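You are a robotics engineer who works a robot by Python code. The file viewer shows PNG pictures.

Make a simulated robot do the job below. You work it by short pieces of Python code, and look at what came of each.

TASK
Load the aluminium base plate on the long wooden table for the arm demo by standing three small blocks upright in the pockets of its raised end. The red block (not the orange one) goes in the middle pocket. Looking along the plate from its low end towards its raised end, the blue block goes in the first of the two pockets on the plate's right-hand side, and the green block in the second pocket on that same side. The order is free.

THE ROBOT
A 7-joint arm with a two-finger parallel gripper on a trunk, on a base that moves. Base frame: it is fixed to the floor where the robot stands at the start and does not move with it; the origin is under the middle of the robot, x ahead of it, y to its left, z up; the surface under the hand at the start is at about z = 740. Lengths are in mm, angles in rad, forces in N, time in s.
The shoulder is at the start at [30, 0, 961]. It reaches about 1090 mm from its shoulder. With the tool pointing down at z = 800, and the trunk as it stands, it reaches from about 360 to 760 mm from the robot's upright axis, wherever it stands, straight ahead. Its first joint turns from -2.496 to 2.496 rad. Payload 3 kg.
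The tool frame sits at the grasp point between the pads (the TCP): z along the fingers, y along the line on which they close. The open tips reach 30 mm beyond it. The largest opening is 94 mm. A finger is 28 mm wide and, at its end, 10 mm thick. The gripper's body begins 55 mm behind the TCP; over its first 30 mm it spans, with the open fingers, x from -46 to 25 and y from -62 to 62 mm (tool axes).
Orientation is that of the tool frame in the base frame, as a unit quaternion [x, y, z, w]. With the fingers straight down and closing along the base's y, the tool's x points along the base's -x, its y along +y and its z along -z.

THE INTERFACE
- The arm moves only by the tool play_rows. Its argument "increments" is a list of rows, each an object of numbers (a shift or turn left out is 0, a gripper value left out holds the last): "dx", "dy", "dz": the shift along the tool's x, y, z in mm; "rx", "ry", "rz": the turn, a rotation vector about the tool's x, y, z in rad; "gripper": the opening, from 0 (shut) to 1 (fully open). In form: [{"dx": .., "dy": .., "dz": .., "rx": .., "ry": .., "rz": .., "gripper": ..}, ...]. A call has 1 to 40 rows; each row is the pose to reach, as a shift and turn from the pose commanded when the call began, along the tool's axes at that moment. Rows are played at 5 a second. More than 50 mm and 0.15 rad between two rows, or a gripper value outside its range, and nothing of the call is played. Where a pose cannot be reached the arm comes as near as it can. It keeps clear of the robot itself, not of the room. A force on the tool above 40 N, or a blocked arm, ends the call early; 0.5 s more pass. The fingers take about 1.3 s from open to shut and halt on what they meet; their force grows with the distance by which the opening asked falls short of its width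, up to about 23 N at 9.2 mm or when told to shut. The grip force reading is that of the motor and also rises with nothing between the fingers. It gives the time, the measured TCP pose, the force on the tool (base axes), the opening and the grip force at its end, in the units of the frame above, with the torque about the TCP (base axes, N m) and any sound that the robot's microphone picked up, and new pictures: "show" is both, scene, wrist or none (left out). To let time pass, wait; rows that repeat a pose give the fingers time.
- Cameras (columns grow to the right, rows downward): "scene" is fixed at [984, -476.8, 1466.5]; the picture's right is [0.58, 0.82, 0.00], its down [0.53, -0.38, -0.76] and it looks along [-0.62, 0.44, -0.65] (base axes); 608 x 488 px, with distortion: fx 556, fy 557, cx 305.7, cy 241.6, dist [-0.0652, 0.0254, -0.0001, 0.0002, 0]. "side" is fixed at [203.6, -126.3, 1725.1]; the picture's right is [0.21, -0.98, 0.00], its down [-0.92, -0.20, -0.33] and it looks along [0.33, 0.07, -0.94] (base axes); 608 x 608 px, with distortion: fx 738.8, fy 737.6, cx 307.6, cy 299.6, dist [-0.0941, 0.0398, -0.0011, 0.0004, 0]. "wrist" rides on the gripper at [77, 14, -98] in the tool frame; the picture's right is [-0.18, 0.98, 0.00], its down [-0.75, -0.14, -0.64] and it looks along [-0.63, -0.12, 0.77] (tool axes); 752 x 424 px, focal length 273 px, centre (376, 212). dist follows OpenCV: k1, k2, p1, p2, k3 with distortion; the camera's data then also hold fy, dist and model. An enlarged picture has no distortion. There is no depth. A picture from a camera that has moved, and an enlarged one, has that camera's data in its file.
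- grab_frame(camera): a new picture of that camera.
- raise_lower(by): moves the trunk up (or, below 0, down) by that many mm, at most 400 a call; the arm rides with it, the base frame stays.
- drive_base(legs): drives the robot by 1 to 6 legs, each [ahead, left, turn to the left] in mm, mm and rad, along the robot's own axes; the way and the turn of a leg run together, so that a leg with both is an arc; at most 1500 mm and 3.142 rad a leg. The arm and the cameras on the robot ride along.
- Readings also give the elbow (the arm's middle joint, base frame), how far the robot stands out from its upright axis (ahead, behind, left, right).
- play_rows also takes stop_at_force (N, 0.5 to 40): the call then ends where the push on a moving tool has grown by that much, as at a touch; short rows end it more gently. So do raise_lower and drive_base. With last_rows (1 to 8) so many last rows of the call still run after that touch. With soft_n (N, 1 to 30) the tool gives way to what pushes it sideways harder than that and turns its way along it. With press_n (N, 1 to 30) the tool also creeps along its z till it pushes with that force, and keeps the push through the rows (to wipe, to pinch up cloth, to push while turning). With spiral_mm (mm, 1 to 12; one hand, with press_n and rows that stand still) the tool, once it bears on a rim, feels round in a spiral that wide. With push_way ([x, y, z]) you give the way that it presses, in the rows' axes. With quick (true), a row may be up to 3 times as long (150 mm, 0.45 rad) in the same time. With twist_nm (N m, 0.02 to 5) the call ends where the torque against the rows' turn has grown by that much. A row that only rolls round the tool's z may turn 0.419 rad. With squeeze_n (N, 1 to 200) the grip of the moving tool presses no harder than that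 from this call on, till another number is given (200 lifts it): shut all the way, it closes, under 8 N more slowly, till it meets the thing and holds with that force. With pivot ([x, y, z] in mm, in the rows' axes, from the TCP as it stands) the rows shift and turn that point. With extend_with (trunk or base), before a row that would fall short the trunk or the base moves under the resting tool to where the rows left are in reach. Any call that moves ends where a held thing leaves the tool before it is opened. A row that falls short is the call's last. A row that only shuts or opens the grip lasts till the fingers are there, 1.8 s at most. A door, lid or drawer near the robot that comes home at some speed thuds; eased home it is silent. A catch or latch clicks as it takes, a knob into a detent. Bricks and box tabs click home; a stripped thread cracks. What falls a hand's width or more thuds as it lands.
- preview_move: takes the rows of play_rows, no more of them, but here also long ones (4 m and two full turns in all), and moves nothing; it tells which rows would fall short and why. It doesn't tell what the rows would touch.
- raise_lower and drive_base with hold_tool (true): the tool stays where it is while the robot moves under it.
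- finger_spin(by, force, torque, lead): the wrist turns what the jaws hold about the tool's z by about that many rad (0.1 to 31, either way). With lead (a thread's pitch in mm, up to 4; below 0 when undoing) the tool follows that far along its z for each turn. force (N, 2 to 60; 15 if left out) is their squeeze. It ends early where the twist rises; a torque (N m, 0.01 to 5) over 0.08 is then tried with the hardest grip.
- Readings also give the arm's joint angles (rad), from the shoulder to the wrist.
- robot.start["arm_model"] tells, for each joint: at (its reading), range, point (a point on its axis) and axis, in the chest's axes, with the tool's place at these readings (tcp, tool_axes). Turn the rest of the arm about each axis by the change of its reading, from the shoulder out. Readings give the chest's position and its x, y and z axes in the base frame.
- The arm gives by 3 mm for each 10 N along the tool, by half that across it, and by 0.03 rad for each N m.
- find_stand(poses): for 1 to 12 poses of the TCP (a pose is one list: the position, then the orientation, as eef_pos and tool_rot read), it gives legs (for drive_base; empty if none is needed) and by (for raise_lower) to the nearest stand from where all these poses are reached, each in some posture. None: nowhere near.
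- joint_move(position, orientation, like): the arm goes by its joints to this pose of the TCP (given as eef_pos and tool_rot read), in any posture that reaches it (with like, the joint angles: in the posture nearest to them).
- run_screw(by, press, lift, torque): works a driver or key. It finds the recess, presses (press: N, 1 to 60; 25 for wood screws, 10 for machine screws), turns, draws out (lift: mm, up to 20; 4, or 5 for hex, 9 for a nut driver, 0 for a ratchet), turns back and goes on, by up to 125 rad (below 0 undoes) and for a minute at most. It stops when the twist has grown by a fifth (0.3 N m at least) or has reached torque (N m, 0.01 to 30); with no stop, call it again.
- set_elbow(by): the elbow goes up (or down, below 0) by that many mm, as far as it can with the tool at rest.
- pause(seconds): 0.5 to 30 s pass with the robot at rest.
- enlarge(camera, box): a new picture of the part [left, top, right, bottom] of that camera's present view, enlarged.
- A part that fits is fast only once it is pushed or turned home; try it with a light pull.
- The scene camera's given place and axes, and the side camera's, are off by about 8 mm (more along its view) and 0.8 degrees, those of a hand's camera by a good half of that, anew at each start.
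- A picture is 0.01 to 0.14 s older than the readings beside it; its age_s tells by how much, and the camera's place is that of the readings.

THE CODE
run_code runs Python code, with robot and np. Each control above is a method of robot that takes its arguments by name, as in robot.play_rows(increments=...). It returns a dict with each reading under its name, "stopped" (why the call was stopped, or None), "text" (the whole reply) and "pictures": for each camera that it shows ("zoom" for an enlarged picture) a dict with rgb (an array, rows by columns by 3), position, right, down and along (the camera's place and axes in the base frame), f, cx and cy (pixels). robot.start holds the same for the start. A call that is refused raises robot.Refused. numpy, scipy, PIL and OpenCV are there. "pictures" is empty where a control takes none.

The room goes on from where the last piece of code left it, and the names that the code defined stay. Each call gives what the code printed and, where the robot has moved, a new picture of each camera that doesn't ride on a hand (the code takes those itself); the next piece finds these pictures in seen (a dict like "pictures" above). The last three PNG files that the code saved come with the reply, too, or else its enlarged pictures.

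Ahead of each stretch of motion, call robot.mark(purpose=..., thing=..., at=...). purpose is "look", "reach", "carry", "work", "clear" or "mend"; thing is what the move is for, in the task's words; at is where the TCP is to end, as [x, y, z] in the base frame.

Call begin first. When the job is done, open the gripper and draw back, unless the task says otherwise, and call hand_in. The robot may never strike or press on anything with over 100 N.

Request:
begin()

```text
The code runs in /workdir/runs/start0.
t: 0.0
eef_pos: [333.3, -387.8, 1004.3]
tool_rot: [0.0, 1.0, 0.002, 0.0]
force: [0.1, -0.1, 0.3]
ft_torque: [0.03, -0.02, 0.03]
opening: 94.3
gripper_force: 0.0
joint angles: [0.581, 0.15, 0.365, 0.4, -0.738, 0.367, -0.562]
elbow: [173.7, -288.9, 1376.8]
trunk travel left (down, up): [-53.0, 337.0]
robot x, y, heading: [-1.3, -0.7, -0.001]
stands out: [401.0, 265.0, 235.0, 453.0]
chest position: [1.6, -2.2, 1045.0]
chest axes: [[1.0, 0.0, -0.0013], [0.0, 1.0, 0.0019], [0.0013, -0.0019, 1.0]]
at 0 s; pictures: scene, side
```

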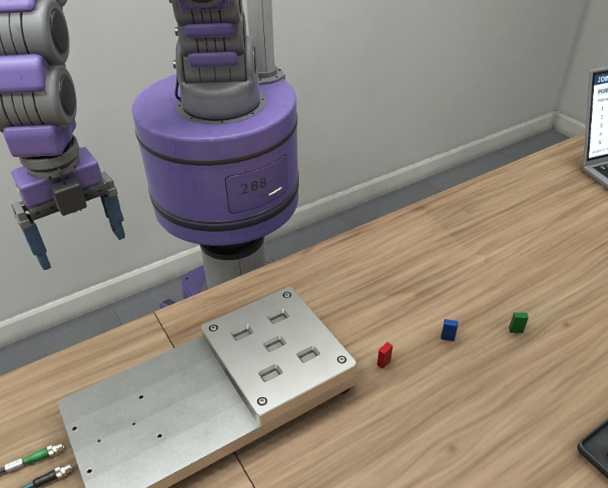

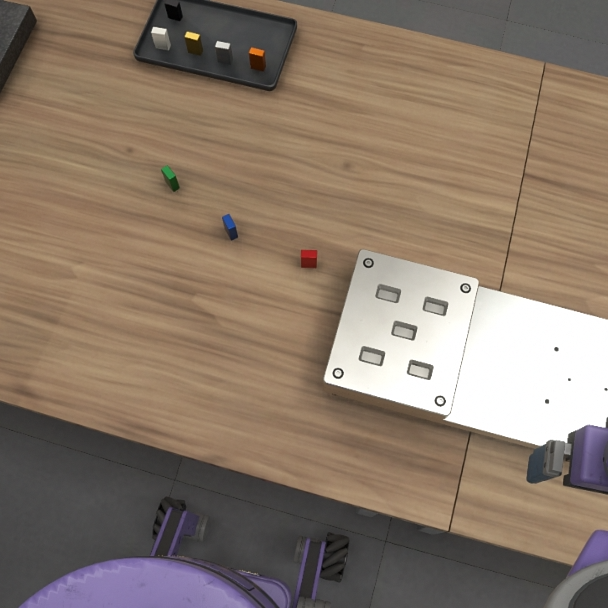

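```python
import json
from PIL import Image
st=robot.start
print({k:v for k,v in st.items() if k not in('pictures',)})
for k,v in st['pictures'].items():
    print(k,{a:(b if a!='rgb' else b.shape) for a,b in v.items()})
Z={}
Z['side_plate']=robot.enlarge(camera='side',box=[312,240,492,420])['pictures']['zoom']
Z['scene_plate']=robot.enlarge(camera='scene',box=[190,275,370,435])['pictures']['zoom']
W0=robot.grab_frame(camera='wrist')['pictures']['wrist']
for k,v in Z.items():
    print(k,{a:(b if a!='rgb' else b.shape) for a,b in v.items()})
    Image.fromarray(v['rgb']).save(k+'.png')
Image.fromarray(W0['rgb']).save('w0.png')
print({a:(b if a!='rgb' else b.shape) for a,b in W0.items()})
```

```text
{'stopped': None, 'text': 't: 0.0\neef_pos: [333.3, -387.8, 1004.3]\ntool_rot: [0.0, 1.0, 0.002, 0.0]\nforce: [0.1, -0.1, 0.3]\nft_torque: [0.03, -0.02, 0.03]\nopening: 94.3\ngripper_force: 0.0\njoint angles: [0.581, 0.15, 0.365, 0.4, -0.738, 0.367, -0.562]\nelbow: [173.7, -288.9, 1376.8]\ntrunk travel left (down, up): [-53.0, 337.0]\nrobot x, y, heading: [-1.3, -0.7, -0.001]\nstands out: [401.0, 265.0, 235.0, 453.0]\nchest position: [1.6, -2.2, 1045.0]\nchest axes: [[1.0, 0.0, -0.0013], [0.0, 1.0, 0.0019], [0.0013, -0.0019, 1.0]]', 't': 0.0, 'eef_pos': [333.3, -387.8, 1004.3], 'tool_rot': [0.0, 1.0, 0.002, 0.0], 'force': [0.1, -0.1, 0.3], 'ft_torque': [0.03, -0.02, 0.03], 'opening': 94.3, 'gripper_force': 0.0, 'joint angles': [0.581, 0.15, 0.365, 0.4, -0.738, 0.367, -0.562], 'elbow': [173.7, -288.9, 1376.8], 'trunk travel left (down, up)': [-53.0, 337.0], 'robot x, y, heading': [-1.3, -0.7, -0.001], 'stands out': [401.0, 265.0, 235.0, 453.0], 'chest position': [1.6, -2.2, 1045.0], 'chest axes': [[1.0, 0.0, -0.0013], [0.0, 1.0, 0.0019], [0.0013, -0.0019, 1.0]], 'arm_model':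 {'at': [0.58102, 0.1501, 0.3646, 0.39898, -0.73793, 0.36704, -0.56217], 'range': [[-2.46091, 2.46091], [-0.41888, 0.64577], [-0.62832, 0.62832], [-0.29671, 0.64577], [-2.86234, 2.86234], [-0.68068, 0.68068], [-3.00197, 3.00197]], 'point': [[28.7, 1.8, -84.1], [53.8, -14.4, 133.5], [88.3, -66.0, 252.4], [173.4, -284.0, 329.1], [224.9, -316.5, 298.4], [330.4, -383.2, 157.0], [330.5, -383.4, 97.0]], 'axis': [[0.0013, -0.0019, -1.0], [1.6468, 2.5076, -0.0026], [1.5062, -0.9901, -0.8666], [2.6037, 1.8608, 2.3997], [0.7553, -0.4764, -0.4501], [1.599, 2.5383, -0.0033], [0.0018, -0.0024, -1.0]], 'slides': [False, False, False, False, False, False, False], 'tcp': [330.8, -383.7, -38.0], 'tool_axes': [[-1.0, -0.0001, -0.0018], [-0.0001, 1.0, -0.0024], [0.0018, -0.0024, -1.0]]}}
scene {'position': array([ 984. , -476.8, 1466.5]), 'right': array([0.5794, 0.8151, 0.    ]), 'down': array([ 0.5301, -0.3768, -0.7596]), 'along': array([-0.6192,  0.4401, -0.6503]), 'f': 556.0, 'cx': 305.7, 'cy': 241.6, 'fy': 557.0, 'dist': array([-0.0652,  0.0254, -0.0001,  0.0002,  0.    ]), 'model': 'radial', 'age_s': 0.068, 'rgb': (488, 608, 3)}
wrist {'position': array([ 256.9, -374.2, 1102.7]), 'right': array([1.837e-01, 9.830e-01, 9.000e-04]), 'down': array([ 0.7543, -0.1416,  0.6412]), 'along': array([ 0.6304, -0.1171, -0.7674]), 'f': 273.4, 'cx': 376.0, 'cy': 212.0, 'age_s': 0.028, 'rgb': (424, 752, 3)}
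side {'position': array([ 203.6, -126.3, 1725.1]), 'right': array([ 0.209 , -0.9779,  0.    ]), 'down': array([-0.9219, -0.1971, -0.3335]), 'along': array([ 0.3261,  0.0697, -0.9428]), 'f': 738.8, 'cx': 307.6, 'cy': 299.6, 'fy': 737.6, 'dist': array([-0.0941,  0.0398, -0.0011,  0.0004,  0.    ]), 'model': 'radial', 'age_s': 0.104, 'rgb': (608, 608, 3)}
side_plate {'position': array([ 203.6, -126.3, 1725.1]), 'right': array([ 0.209 , -0.9779,  0.    ]), 'down': array([-0.9219, -0.1971, -0.3335]), 'along': array([ 0.3261,  0.0697, -0.9428]), 'f': 2473.0, 'cx': -14.6, 'cy': 200.6, 'age_s': 0.104, 'rgb': (608, 608, 3)}
scene_plate {'position': array([ 984. , -476.8, 1466.5]), 'right': array([0.5794, 0.8151, 0.    ]), 'down': array([ 0.5301, -0.3768, -0.7596]), 'along': array([-0.6192,  0.4401, -0.6503]), 'f': 1671.9, 'cx': 382.3, 'cy': -100.3, 'age_s': 0.068, 'rgb': (486, 608, 3)}
{'position': array([ 256.9, -374.2, 1102.7]), 'right': array([1.837e-01, 9.830e-01, 9.000e-04]), 'down': array([ 0.7543, -0.1416,  0.6412]), 'along': array([ 0.6304, -0.1171, -0.7674]), 'f': 273.4, 'cx': 376.0, 'cy': 212.0, 'age_s': 0.028, 'rgb': (424, 752, 3)}
at 0 s; pictures: side_plate.png, scene_plate.png, w0.png
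```

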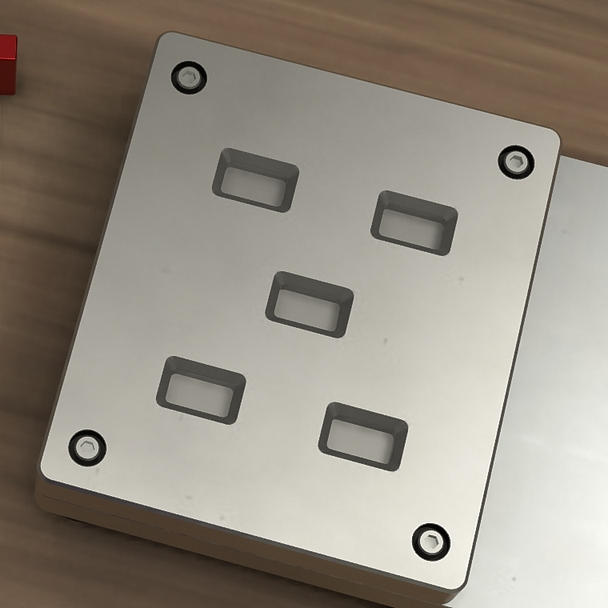

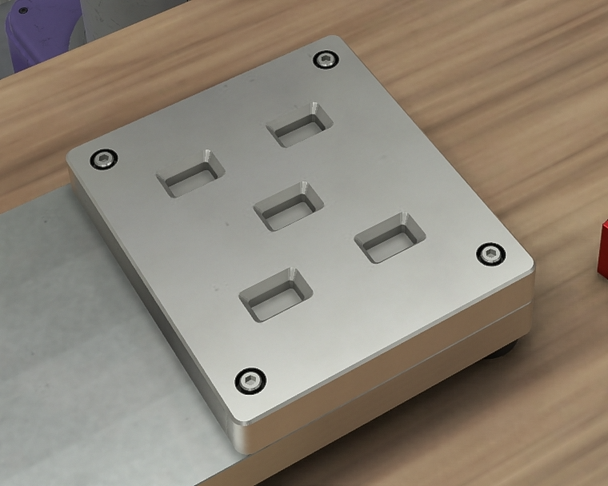

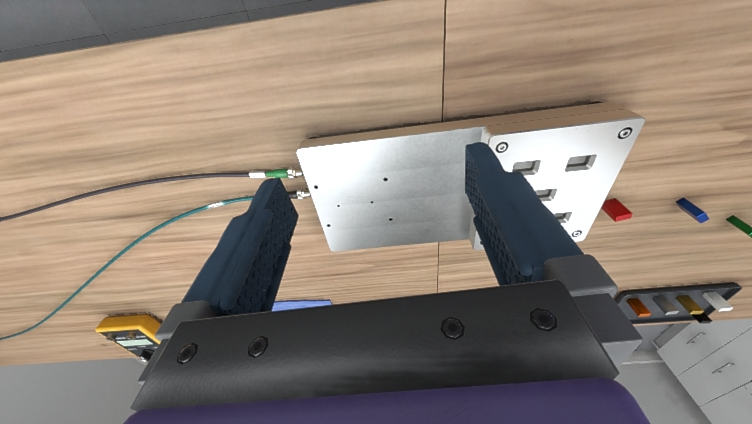

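```python
def zoom(cam,c,h,name):
    asp={'side':1,'scene':488/608,'wrist':424/752}[cam]
    p=robot.enlarge(camera=cam,box=[int(c[0]-h),int(c[1]-h*asp),int(c[0]+h),int(c[1]+h*asp)])['pictures']['zoom']
    Z[name]=p
    return p
for n,c in dict(red=(309,259),blue=(230,227),green=(170,178)).items(): zoom('side',c,25,'side_'+n)
for n,c in dict(red=(385,355),blue=(450,330),green=(519,322)).items(): zoom('scene',c,25,'scene_'+n)
for n in ['red','blue','green']:
    a=Z['side_'+n]['rgb'];b=Z['scene_'+n]['rgb']
    im=np.zeros((608,1216,3),np.uint8); im[:a.shape[0],:a.shape[1]]=a; im[:b.shape[0],608:608+b.shape[1]]=b
    print(a.shape,b.shape)
    Image.fromarray(im).save(n+'.png')
```

```text
(608, 608, 3) (486, 608, 3)
(608, 608, 3) (486, 608, 3)
(608, 608, 3) (486, 608, 3)
at 0 s; pictures: red.png, blue.png, green.png
```

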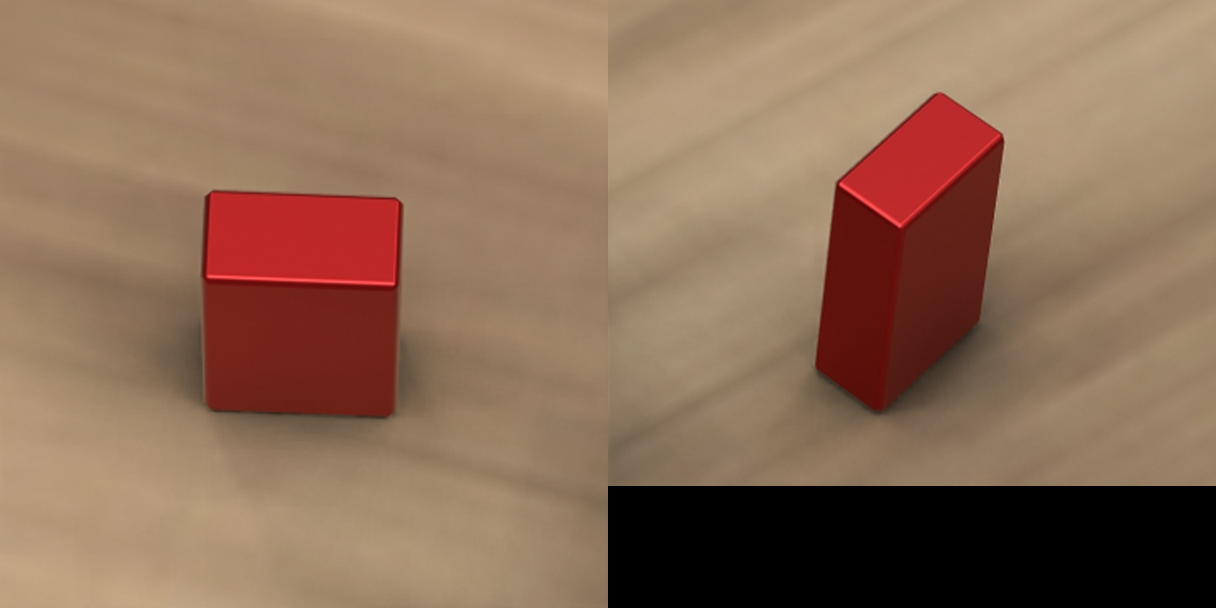

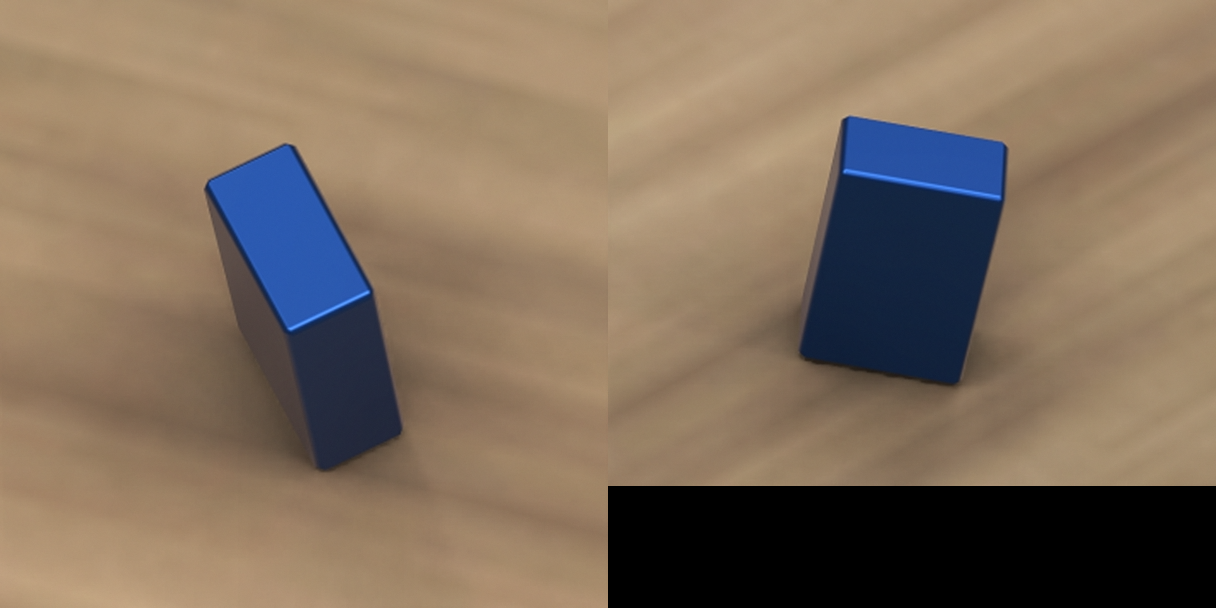

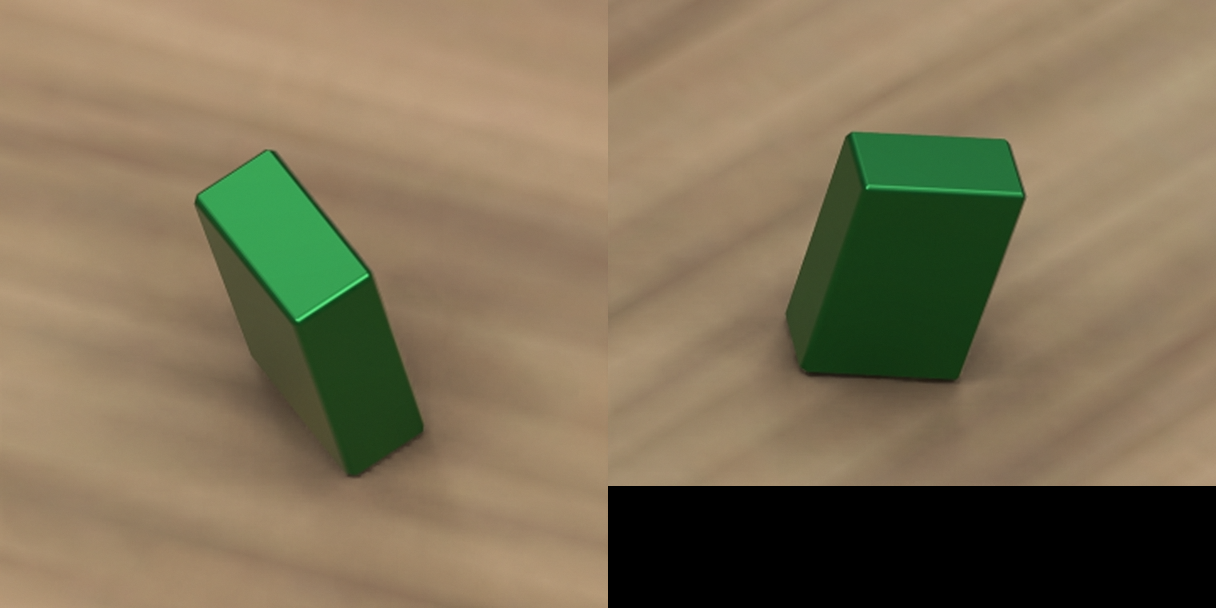

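```python
from scipy.spatial.transform import Rotation as Rot
from scipy.optimize import least_squares
import cv2
np.set_printoptions(precision=2,suppress=True,linewidth=160)
def camR(p):
    R=np.stack([p['right'],p['down'],p['along']],1).astype(float)
    u,s,vt=np.linalg.svd(R); return u@vt
def ray(p,uv):
    d=np.array([(uv[0]-p['cx'])/p['f'],(uv[1]-p['cy'])/p.get('fy',p['f']),1.])
    d=camR(p)@d
    return np.array(p['position'],float),d/np.linalg.norm(d)
def tri(rays):
    A=np.zeros((3,3));b=np.zeros(3)
    for o,d in rays:
        M=np.eye(3)-np.outer(d,d);A+=M;b+=M@o
    X=np.linalg.solve(A,b)
    return X,[np.linalg.norm(np.cross(X-o,d)) for o,d in rays]
pl={'sA':((188.5,77),(490.5,254)),'sB':((516,161),(250,380.5)),'sC':((431.5,541),(103.5,159)),'sD':((87,447),(325.5,59.5)),
'pm':((309,304),(288,206)),'pg':((255.5,180),(390,237)),'pb':((414.5,223),(276,295)),'pl1':((363,436),(190.5,173)),'pl2':((201,390),(299.5,124.5))}
for k,(a,b) in pl.items():
    print(k,*tri([ray(Z['side_plate'],a),ray(Z['scene_plate'],b)]))
bl={'red':[((207,190),(1005,137)),((404,198),(902,230)),((398,286),(836,183)),((203,278),(939,91))],
'blue':[((205,184),(1008,143)),((292,142),(1003,199)),((373,291),(842,172)),((288,333),(845,116))],
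'green':[((194,198),(1008,139)),((272,148),(1026,196)),((372,274),(865,187)),((297,323),(848,131))]}
for k,l in bl.items():
    P=[]
    for a,b in l:
        X,e=tri([ray(Z['side_'+k],a),ray(Z['scene_'+k],(b[0]-608,b[1]))]);P.append(X);print(k,X,np.array(e))
    P=np.array(P);print(P.mean(0),[np.linalg.norm(P[i]-P[i-1]) for i in range(4)])
a=zoom('wrist',(570,180),95,'w0_plate');Image.fromarray(a['rgb']).save('a.png')
a=zoom('scene',(70,215),75,'scene_hand');Image.fromarray(a['rgb']).save('b.png')
a=zoom('side',(560,460),47,'side_hand');Image.fromarray(a['rgb']).save('c.png')
```

```text
sA [ 594.5  -129.92  791.28] [np.float64(3.259065998157159), np.float64(3.259065998157083)]
sB [ 586.63 -265.85  790.75] [np.float64(3.3527412583377054), np.float64(3.352741258337534)]
sC [ 426.54 -256.54  788.71] [np.float64(3.7713340454587434), np.float64(3.7713340454587425)]
sD [ 434.54 -120.45  789.48] [np.float64(4.04781690202135), np.float64(4.047816902021398)]
pm [ 509.84 -194.65  789.72] [np.float64(3.7106657572904744), np.float64(3.710665757290432)]
pg [ 556.57 -164.39  790.65] [np.float64(3.2020999613761547), np.float64(3.2020999613762067)]
pb [ 552.39 -229.83  789.59] [np.float64(3.182602296882226), np.float64(3.18260229688223)]
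pl1 [ 461.64 -224.15  789.19] [np.float64(3.705229811869564), np.float64(3.7052298118696543)]
pl2 [ 466.46 -159.22  789.38] [np.float64(3.677924183705181), np.float64(3.677924183705148)]
red [605.54 -33.09 764.89] [2.9 2.9]
red [609.39 -55.5  765.22] [2.63 2.63]
red [598.32 -57.27 765.17] [2.83 2.83]
red [594.51 -35.09 765.05] [3. 3.]
[601.94 -45.24 765.08] [np.float64(11.217069261654919), np.float64(22.74321382033558), np.float64(11.205427798329893), np.float64(22.50613163726504)]
blue [631.16  89.35 766.1 ] [2.36 2.36]
blue [638.32  80.43 766.81] [2.38 2.38]
blue [621.53  66.23 766.36] [2.63 2.63]
blue [614.24  74.68 766.  ] [2.74 2.74]
[626.31  77.67 766.32] [np.float64(22.39041954034087), np.float64(11.453367943690019), np.float64(21.992106997432206), np.float64(11.165836980135646)]
green [688.03 197.33 767.78] [1.83 1.83]
green [696.61 189.84 768.21] [1.7 1.7]
green [682.2  172.93 768.07] [1.99 1.99]
green [673.78 180.01 767.88] [2.13 2.13]
[685.15 185.03 767.99] [np.float64(22.428367703930522), np.float64(11.39897381977434), np.float64(22.216834778553007), np.float64(11.001892559433102)]
Traceback (most recent call last):
  File "code3", line 32, in <module>
    a=zoom('scene',(70,215),75,'scene_hand');Image.fromarray(a['rgb']).save('b.png')
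  File "code2", line 4, in zoom
    p=robot.enlarge(camera=cam,box=[int(c[0]-h),int(c[1]-h*asp),int(c[0]+h),int(c[1]+h*asp)])['pictures']['zoom']
      ~~~~~~~~~~~~~^^^^^^^^^^^^^^^^^^^^^^^^^^^^^^^^^^^^^^^^^^^^^^^^^^^^^^^^^^^^^^^^^^^^^^^^^^
Refused: -5 is not a number from 0 to 608
at 0 s; pictures: a.png
```

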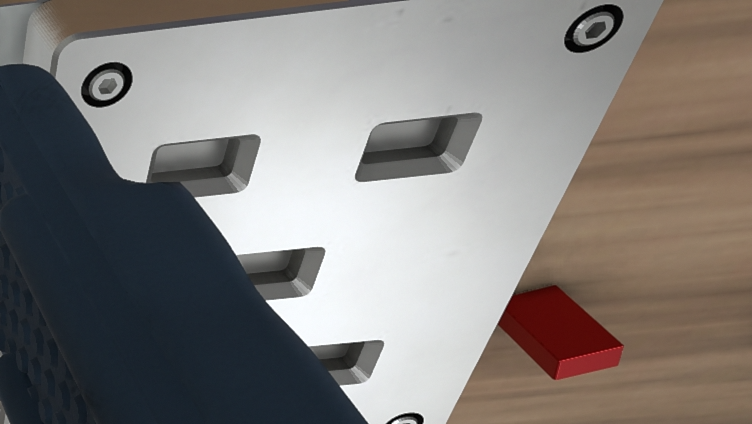

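```python
def zoom(cam,c,h,name):
    Wd,H={'side':(608,608),'scene':(608,488),'wrist':(752,424)}[cam]
    hv=h*H/Wd
    cx=min(max(c[0],h),Wd-h);cy=min(max(c[1],hv),H-hv)
    r=robot.enlarge(camera=cam,box=[int(cx-h),int(cy-hv),int(cx+h),int(cy+hv)])
    p=r['pictures']['zoom'];p['cam']=cam
    Z[name]=p
    return p
for k,a,b in [('red',(394,418),(816,369)),('blue',(402,433),(800,357)),('green',(424,432),(803,374))]:
    print(k,tri([ray(Z['side_'+k],a),ray(Z['scene_'+k],(b[0]-608,b[1]))]))
a=zoom('scene',(70,220),70,'scene_hand');Image.fromarray(a['rgb']).resize((1216,972),Image.BICUBIC).save('b.png');print(a['rgb'].shape)
a=zoom('side',(560,460),47,'side_hand');Image.fromarray(a['rgb']).save('c.png')
a=zoom('wrist',(376,220),210,'w0_fing');Image.fromarray(a['rgb']).resize((1504,848),Image.BICUBIC).save('d.png')
print(robot.enlarge(camera='wrist',box=[0,0,752,424]).keys())
```

```text
red (array([598.56, -56.97, 724.17]), [np.float64(2.4730480638586343), np.float64(2.4730480638585988)])
blue (array([621.7 ,  66.58, 725.62]), [np.float64(2.4606505549436557), np.float64(2.460650554943819)])
green (array([682.67, 173.63, 726.82]), [np.float64(1.7499931813741811), np.float64(1.7499931813741263)])
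(486, 608, 3)
dict_keys(['stopped', 'text', '1.00 times; it has an f, cx and cy of its own', 'pictures'])
at 0 s; pictures: b.png, c.png, d.png
```

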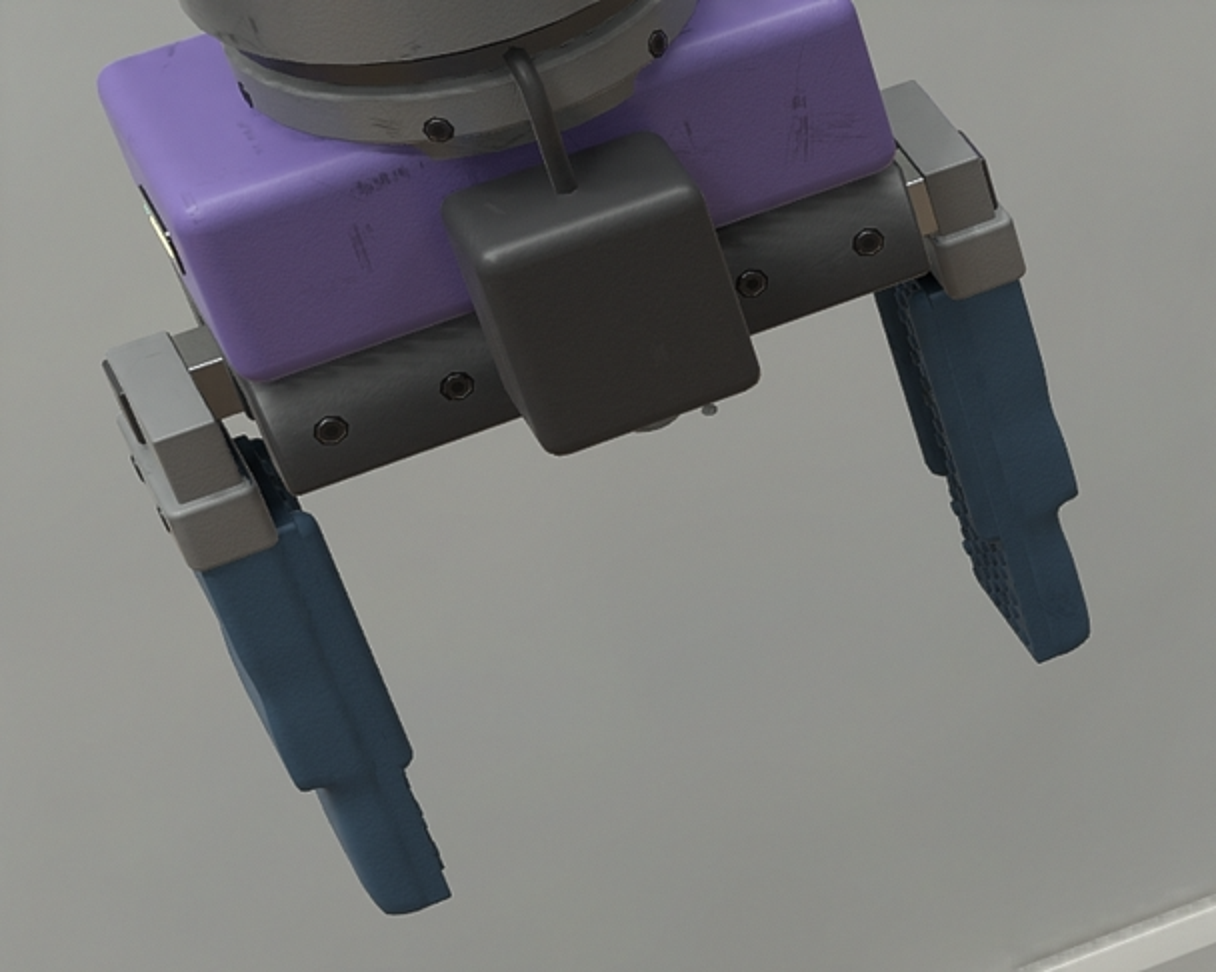

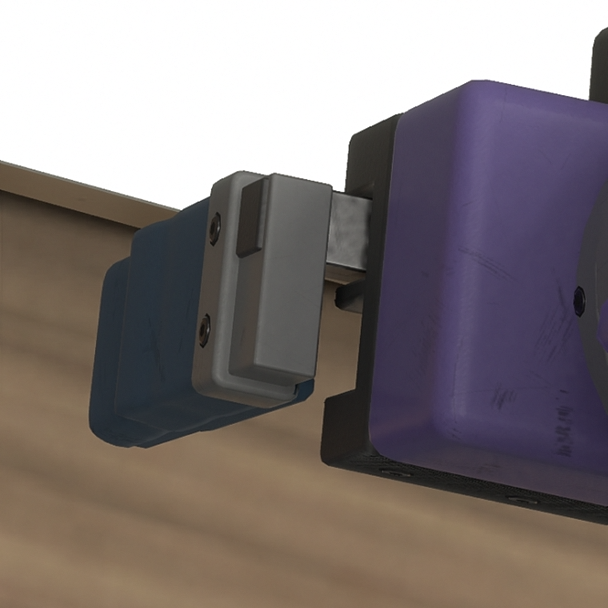

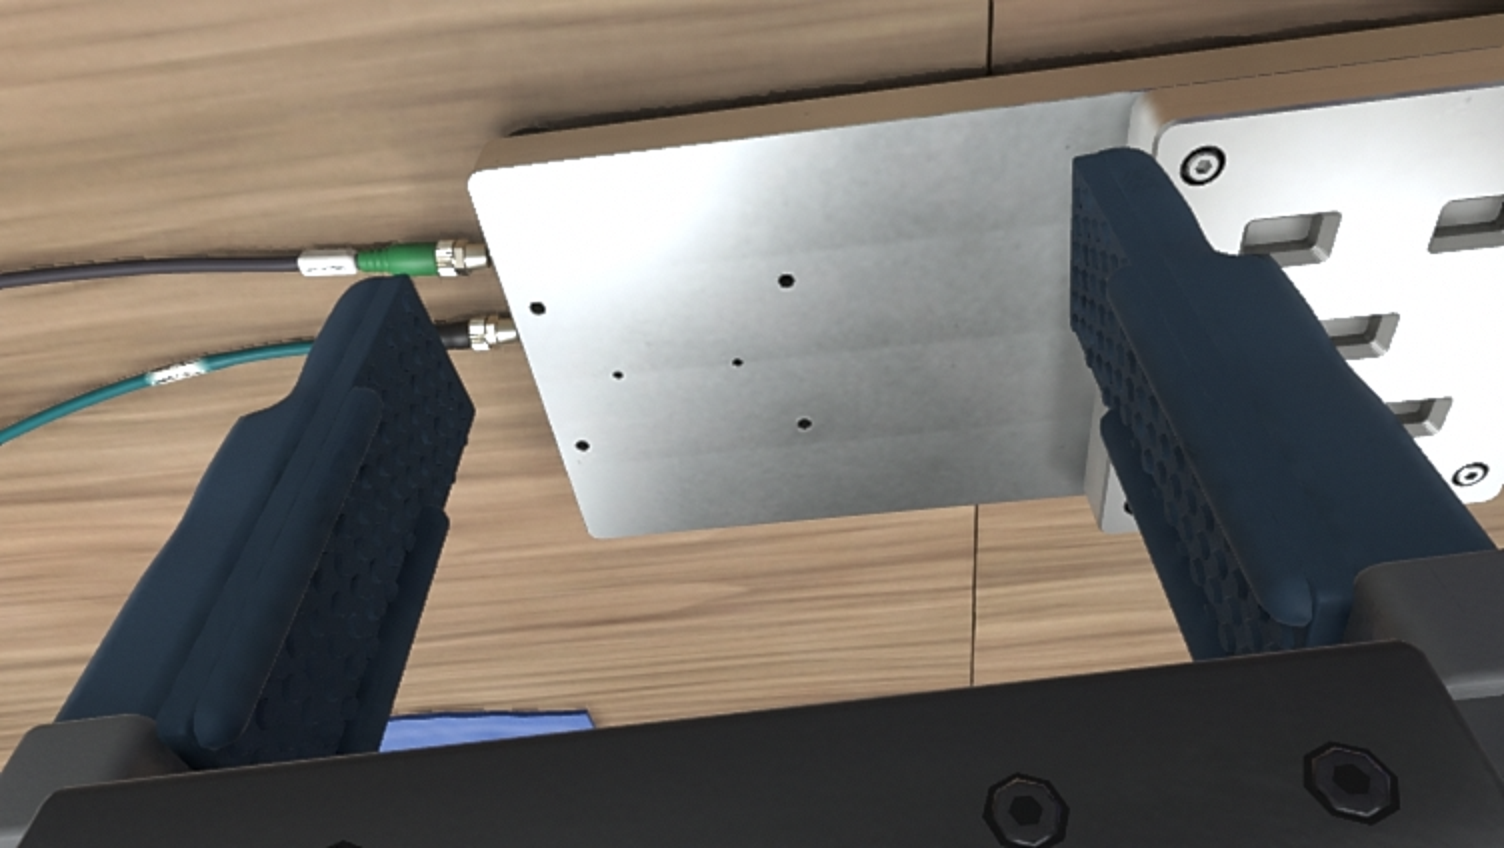

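```python
def proj(p,X):
    c=camR(p).T@(np.asarray(X,float)-p['position']);x,y=c[0]/c[2],c[1]/c[2]
    if 'dist' in p:
        k1,k2,p1,p2,k3=p['dist'];r2=x*x+y*y;s=1+k1*r2+k2*r2*r2
        x,y=x*s+2*p1*x*y+p2*(r2+2*x*x),y*s+p1*(r2+2*y*y)+2*p2*x*y
    return np.array([p['f']*x+p['cx'],p.get('fy',p['f'])*y+p['cy']])
def nrm(p,uv): return np.array([(uv[0]-p['cx'])/p['f'],(uv[1]-p['cy'])/p.get('fy',p['f'])])
def blob(p):
    g=cv2.GaussianBlur(cv2.cvtColor(p['rgb'],cv2.COLOR_RGB2GRAY),(0,0),1.5)
    H,Wd=g.shape
    c=g[H//4:3*H//4,Wd//4:3*Wd//4]
    th=(float(np.percentile(c,0.3))+float(np.percentile(g,70)))/2
    cs,_=cv2.findContours((g<th).astype(np.uint8),cv2.RETR_EXTERNAL,cv2.CHAIN_APPROX_NONE)
    cs=[k for k in cs if len(k)>40]
    k=min(cs,key=lambda k:np.linalg.norm(k[:,0].mean(0)-[Wd/2,H/2]))
    e=cv2.fitEllipse(k);im=p['rgb'].copy();cv2.ellipse(im,e,(255,0,0),2)
    return np.array(e[0]),im
SP=robot.start['pictures']
feat={'scene':dict(sA=(342,359),sB=(262,401),sC=(213,328),sD=(287,295),h1=(141,397),h2=(159.5,436),h3=(134,424),h4=(99,441),h5=(74.5,428),h6=(89.5,471)),
'side':dict(sA=(368,263),sB=(465,288),sC=(440,401),sD=(338,373),h1=(547,401),h2=(556,349),h3=(569,379.5)),
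'wrist':dict(sA=(577,234),sC=(502,147.5),sD=(625,133),h1=(385,179.5),h2=(390,219),h3=(372,202),h4=(338,205.5),h5=(316,187),h6=(328,225))}
OBS=[] # (cam, pose index or None, name, normalised xy)
POSES=[(np.array(st['eef_pos']),Rot.from_quat(st['tool_rot']).as_matrix(),st['opening'])]
tiles=[]
for cam,d in feat.items():
    for n,c in d.items():
        p=zoom(cam,c,{'scene':14,'side':14,'wrist':22}[cam],'tmp')
        uv,im=blob(p);OBS.append((cam,0,n,nrm(p,uv)));tiles.append(cv2.resize(im,(200,160)))
while len(tiles)%7: tiles.append(tiles[0]*0)
Image.fromarray(np.vstack([np.hstack(tiles[i:i+7]) for i in range(0,len(tiles),7)])).save('t.png')
ims=[]
for cam,c,h,n in [('wrist',(280,200),50,'w0_tipL'),('wrist',(478,168),50,'w0_tipR'),('wrist',(618,210),35,'w0_red'),('wrist',(715,218),37,'w0_bg')]:
    ims.append(zoom(cam,c,h,n)['rgb'][:415])
print([i.shape for i in ims])
def sheet(ims,cols,name):
    H=max(i.shape[0] for i in ims);Wd=max(i.shape[1] for i in ims);rows=(len(ims)+cols-1)//cols
    S=np.zeros((rows*H,cols*Wd,3),np.uint8)
    for k,i in enumerate(ims): S[k//cols*H:k//cols*H+i.shape[0],k%cols*Wd:k%cols*Wd+i.shape[1]]=i
    Image.fromarray(S).save(name);print(name,'tile',Wd,H)
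sheet(ims,2,'u.png')
sheet([zoom('scene',(43,260),20,'s0_tipL')['rgb'],zoom('scene',(119,230),20,'s0_tipR')['rgb']],2,'v.png')
```

```text
[(415, 752, 3), (415, 752, 3), (415, 752, 3), (415, 752, 3)]
u.png tile 752 415
v.png tile 608 486
at 0 s; pictures: t.png, u.png, v.png
```

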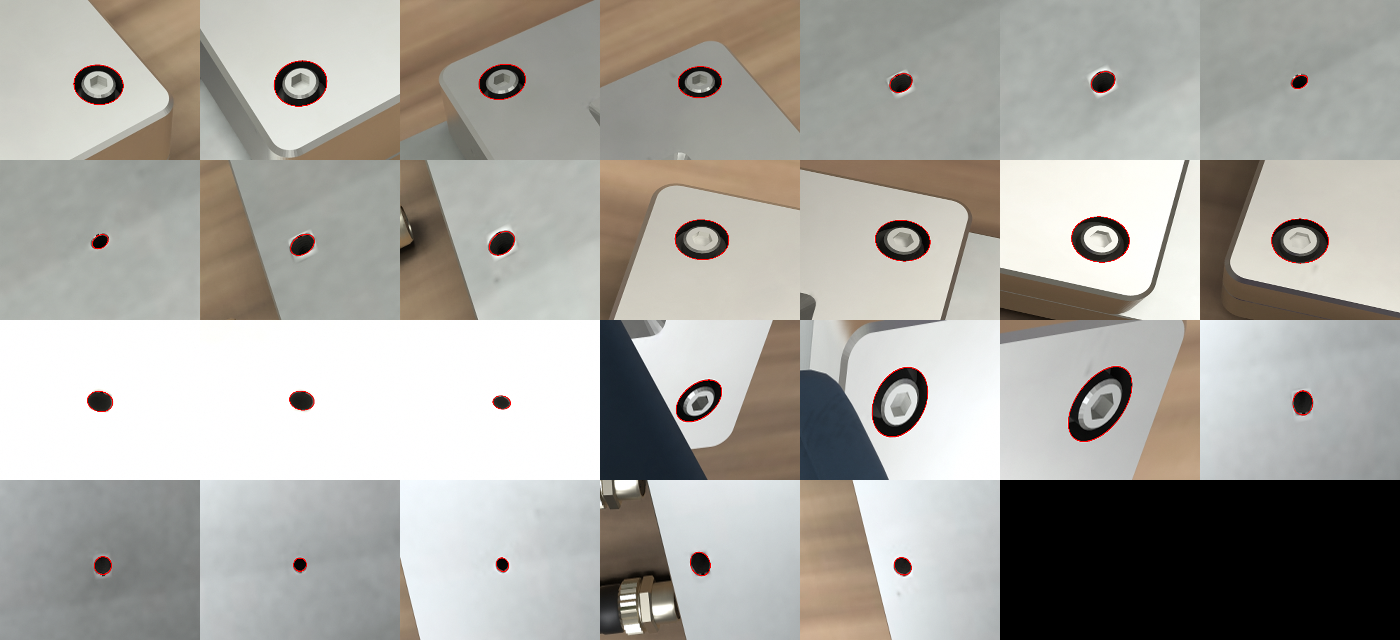

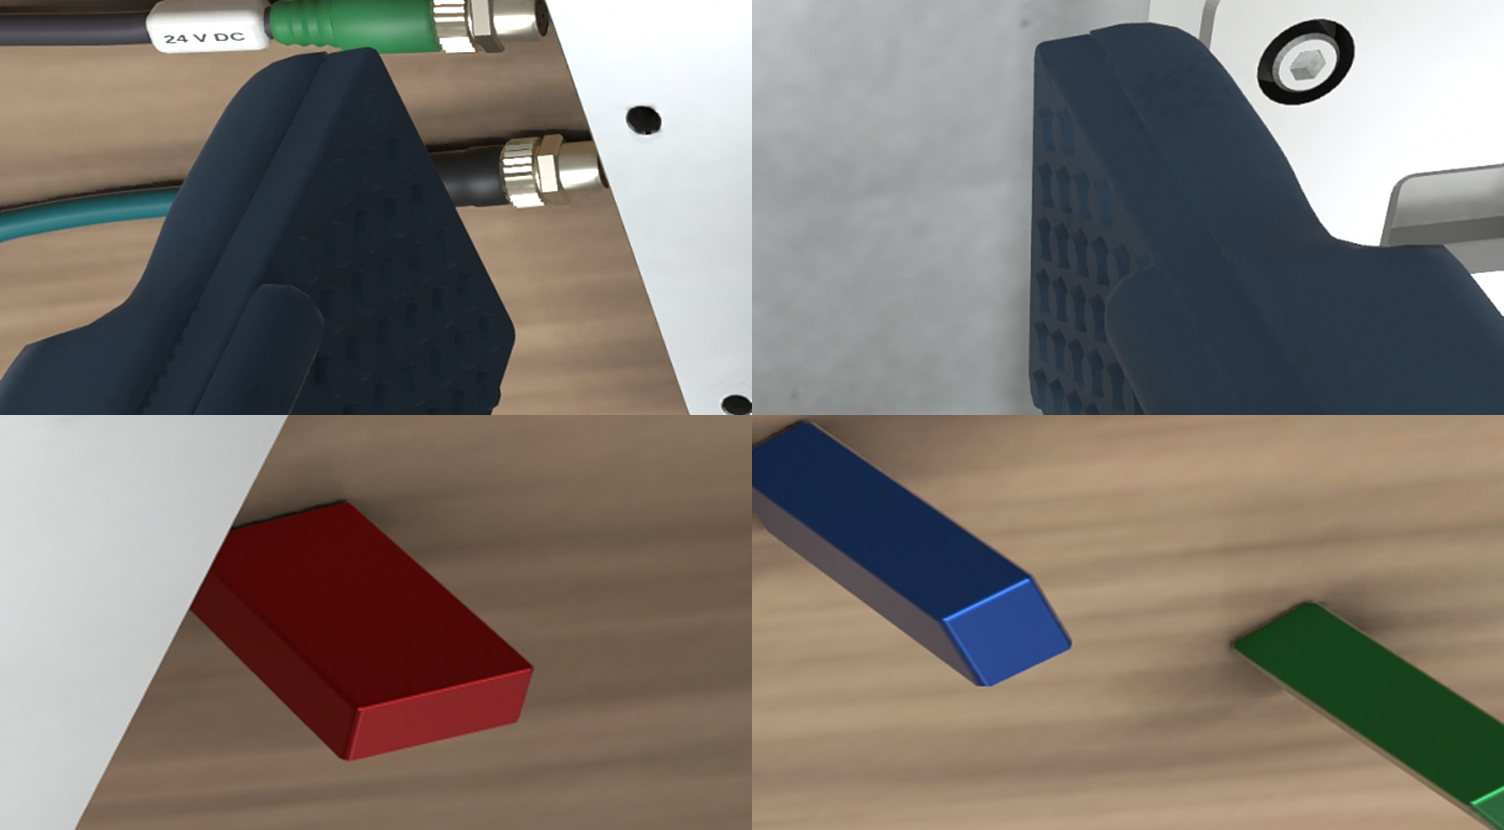

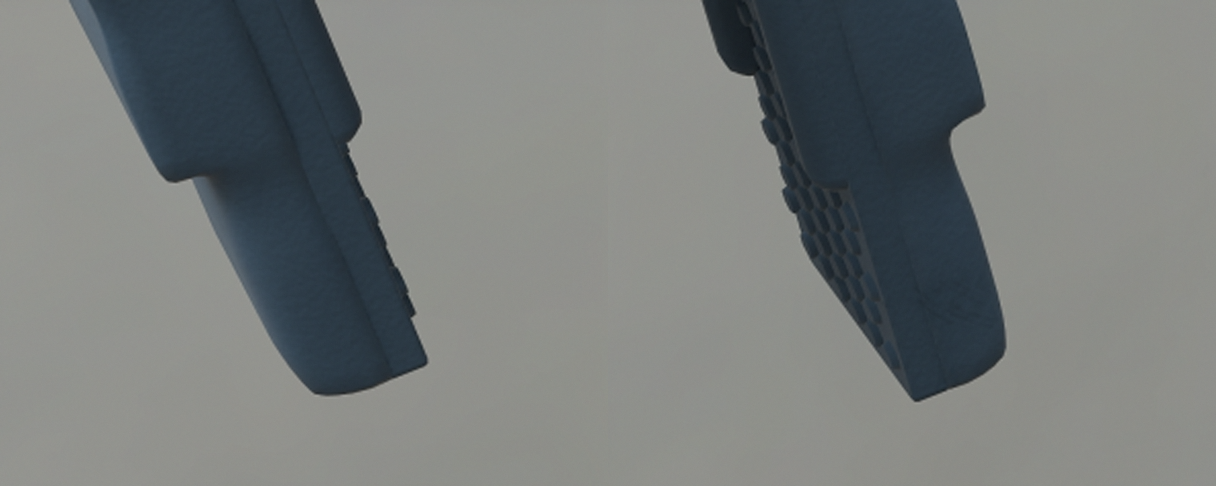

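```python
from scipy.spatial import ConvexHull
for pn,n,uv in [('w0_tipL','tip+-',(376,47)),('w0_tipL','tip--',(516,335)),('w0_tipR','tip++',(284,43)),('w0_tipR','tip-+',(277,380)),('s0_tipL','tip--',(428,363)),('s0_tipR','tip-+',(308,402)),('s0_tipR','tip++',(195,250))]:
    OBS.append((Z[pn]['cam'],0,n,nrm(Z[pn],uv)))
def cmask(rgb,col):
    a=cv2.GaussianBlur(rgb,(0,0),1.0).astype(float)+1;r,g,b=a[...,0],a[...,1],a[...,2]
    if col=='red': m=r/g>2.0
    elif col=='blue': m=(b/r>0.85)&(b/g>0.98)
    else: m=(g/r>1.0)&(g/b>1.2)
    return m.astype(np.uint8)
def contour(p,col,n=120,near=None):
    m=cv2.morphologyEx(cmask(p['rgb'],col),cv2.MORPH_CLOSE,np.ones((5,5),np.uint8))
    cs,_=cv2.findContours(m,cv2.RETR_EXTERNAL,cv2.CHAIN_APPROX_NONE)
    k=max(cs,key=cv2.contourArea)[:,0].astype(float)
    H,Wd=m.shape;k=k[(k[:,0]>2)&(k[:,1]>2)&(k[:,0]<Wd-3)&(k[:,1]<H-3)]
    return k[np.linspace(0,len(k)-1,n).astype(int)]
SIL=[];ims=[]
def addsil(p,cam,pi,col,name=None,keep=None):
    k=contour(p,col)
    if keep: k=np.array([q for q in k if keep(q)])
    SIL.append((cam,pi,name or col,np.array([nrm(p,q) for q in k])))
    im=p['rgb'].copy()
    for q in k: cv2.circle(im,(int(q[0]),int(q[1])),1,(255,255,0),-1)
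    return im
for col in ['red','blue','green']:
    for cam in ['side','scene']: ims.append(addsil(Z[cam+'_'+col],cam,0,col)[60:486,100:500])
zoom('wrist',(692,209),30,'w0_blue')
ims.append(addsil(Z['w0_blue'],'wrist',0,'blue')[:,176:576])
ims.append(addsil(Z['w0_red'],'wrist',0,'red',keep=lambda q:q[0]>240)[:,176:576])
ims.append(addsil(Z['w0_bg'],'wrist',0,'green')[:,352:])
sheet(ims,3,'t.png')
ims=[];PK={}
for n,c in dict(pm=(404,330),pg=(388,293),pb=(435,306),pl1=(420,369),pl2=(372,356)).items():
    p=zoom('side',c,20,'side_'+n)
    g=cv2.GaussianBlur(cv2.cvtColor(p['rgb'],cv2.COLOR_RGB2GRAY),(0,0),1.5)
    th=(np.percentile(g,5)+np.percentile(g,60))/2
    cs,_=cv2.findContours((g<th).astype(np.uint8),cv2.RETR_EXTERNAL,cv2.CHAIN_APPROX_NONE)
    k=max(cs,key=cv2.contourArea);im=p['rgb'].copy();cv2.drawContours(im,[k],0,(255,0,0),1)
    PK[n]=np.array([nrm(p,q) for q in k[:,0]])
    if n in('pm','pb'):ims.append(im)
ims.append(zoom('scene',(274,344),17,'scene_pm')['rgb']);ims.append(zoom('scene',(270,373),17,'scene_pb')['rgb']);zoom('scene',(307,354),17,'scene_pg')
sheet(ims,2,'u.png')
```

```text
t.png tile 400 426
u.png tile 608 608
at 0 s; pictures: t.png, u.png
```

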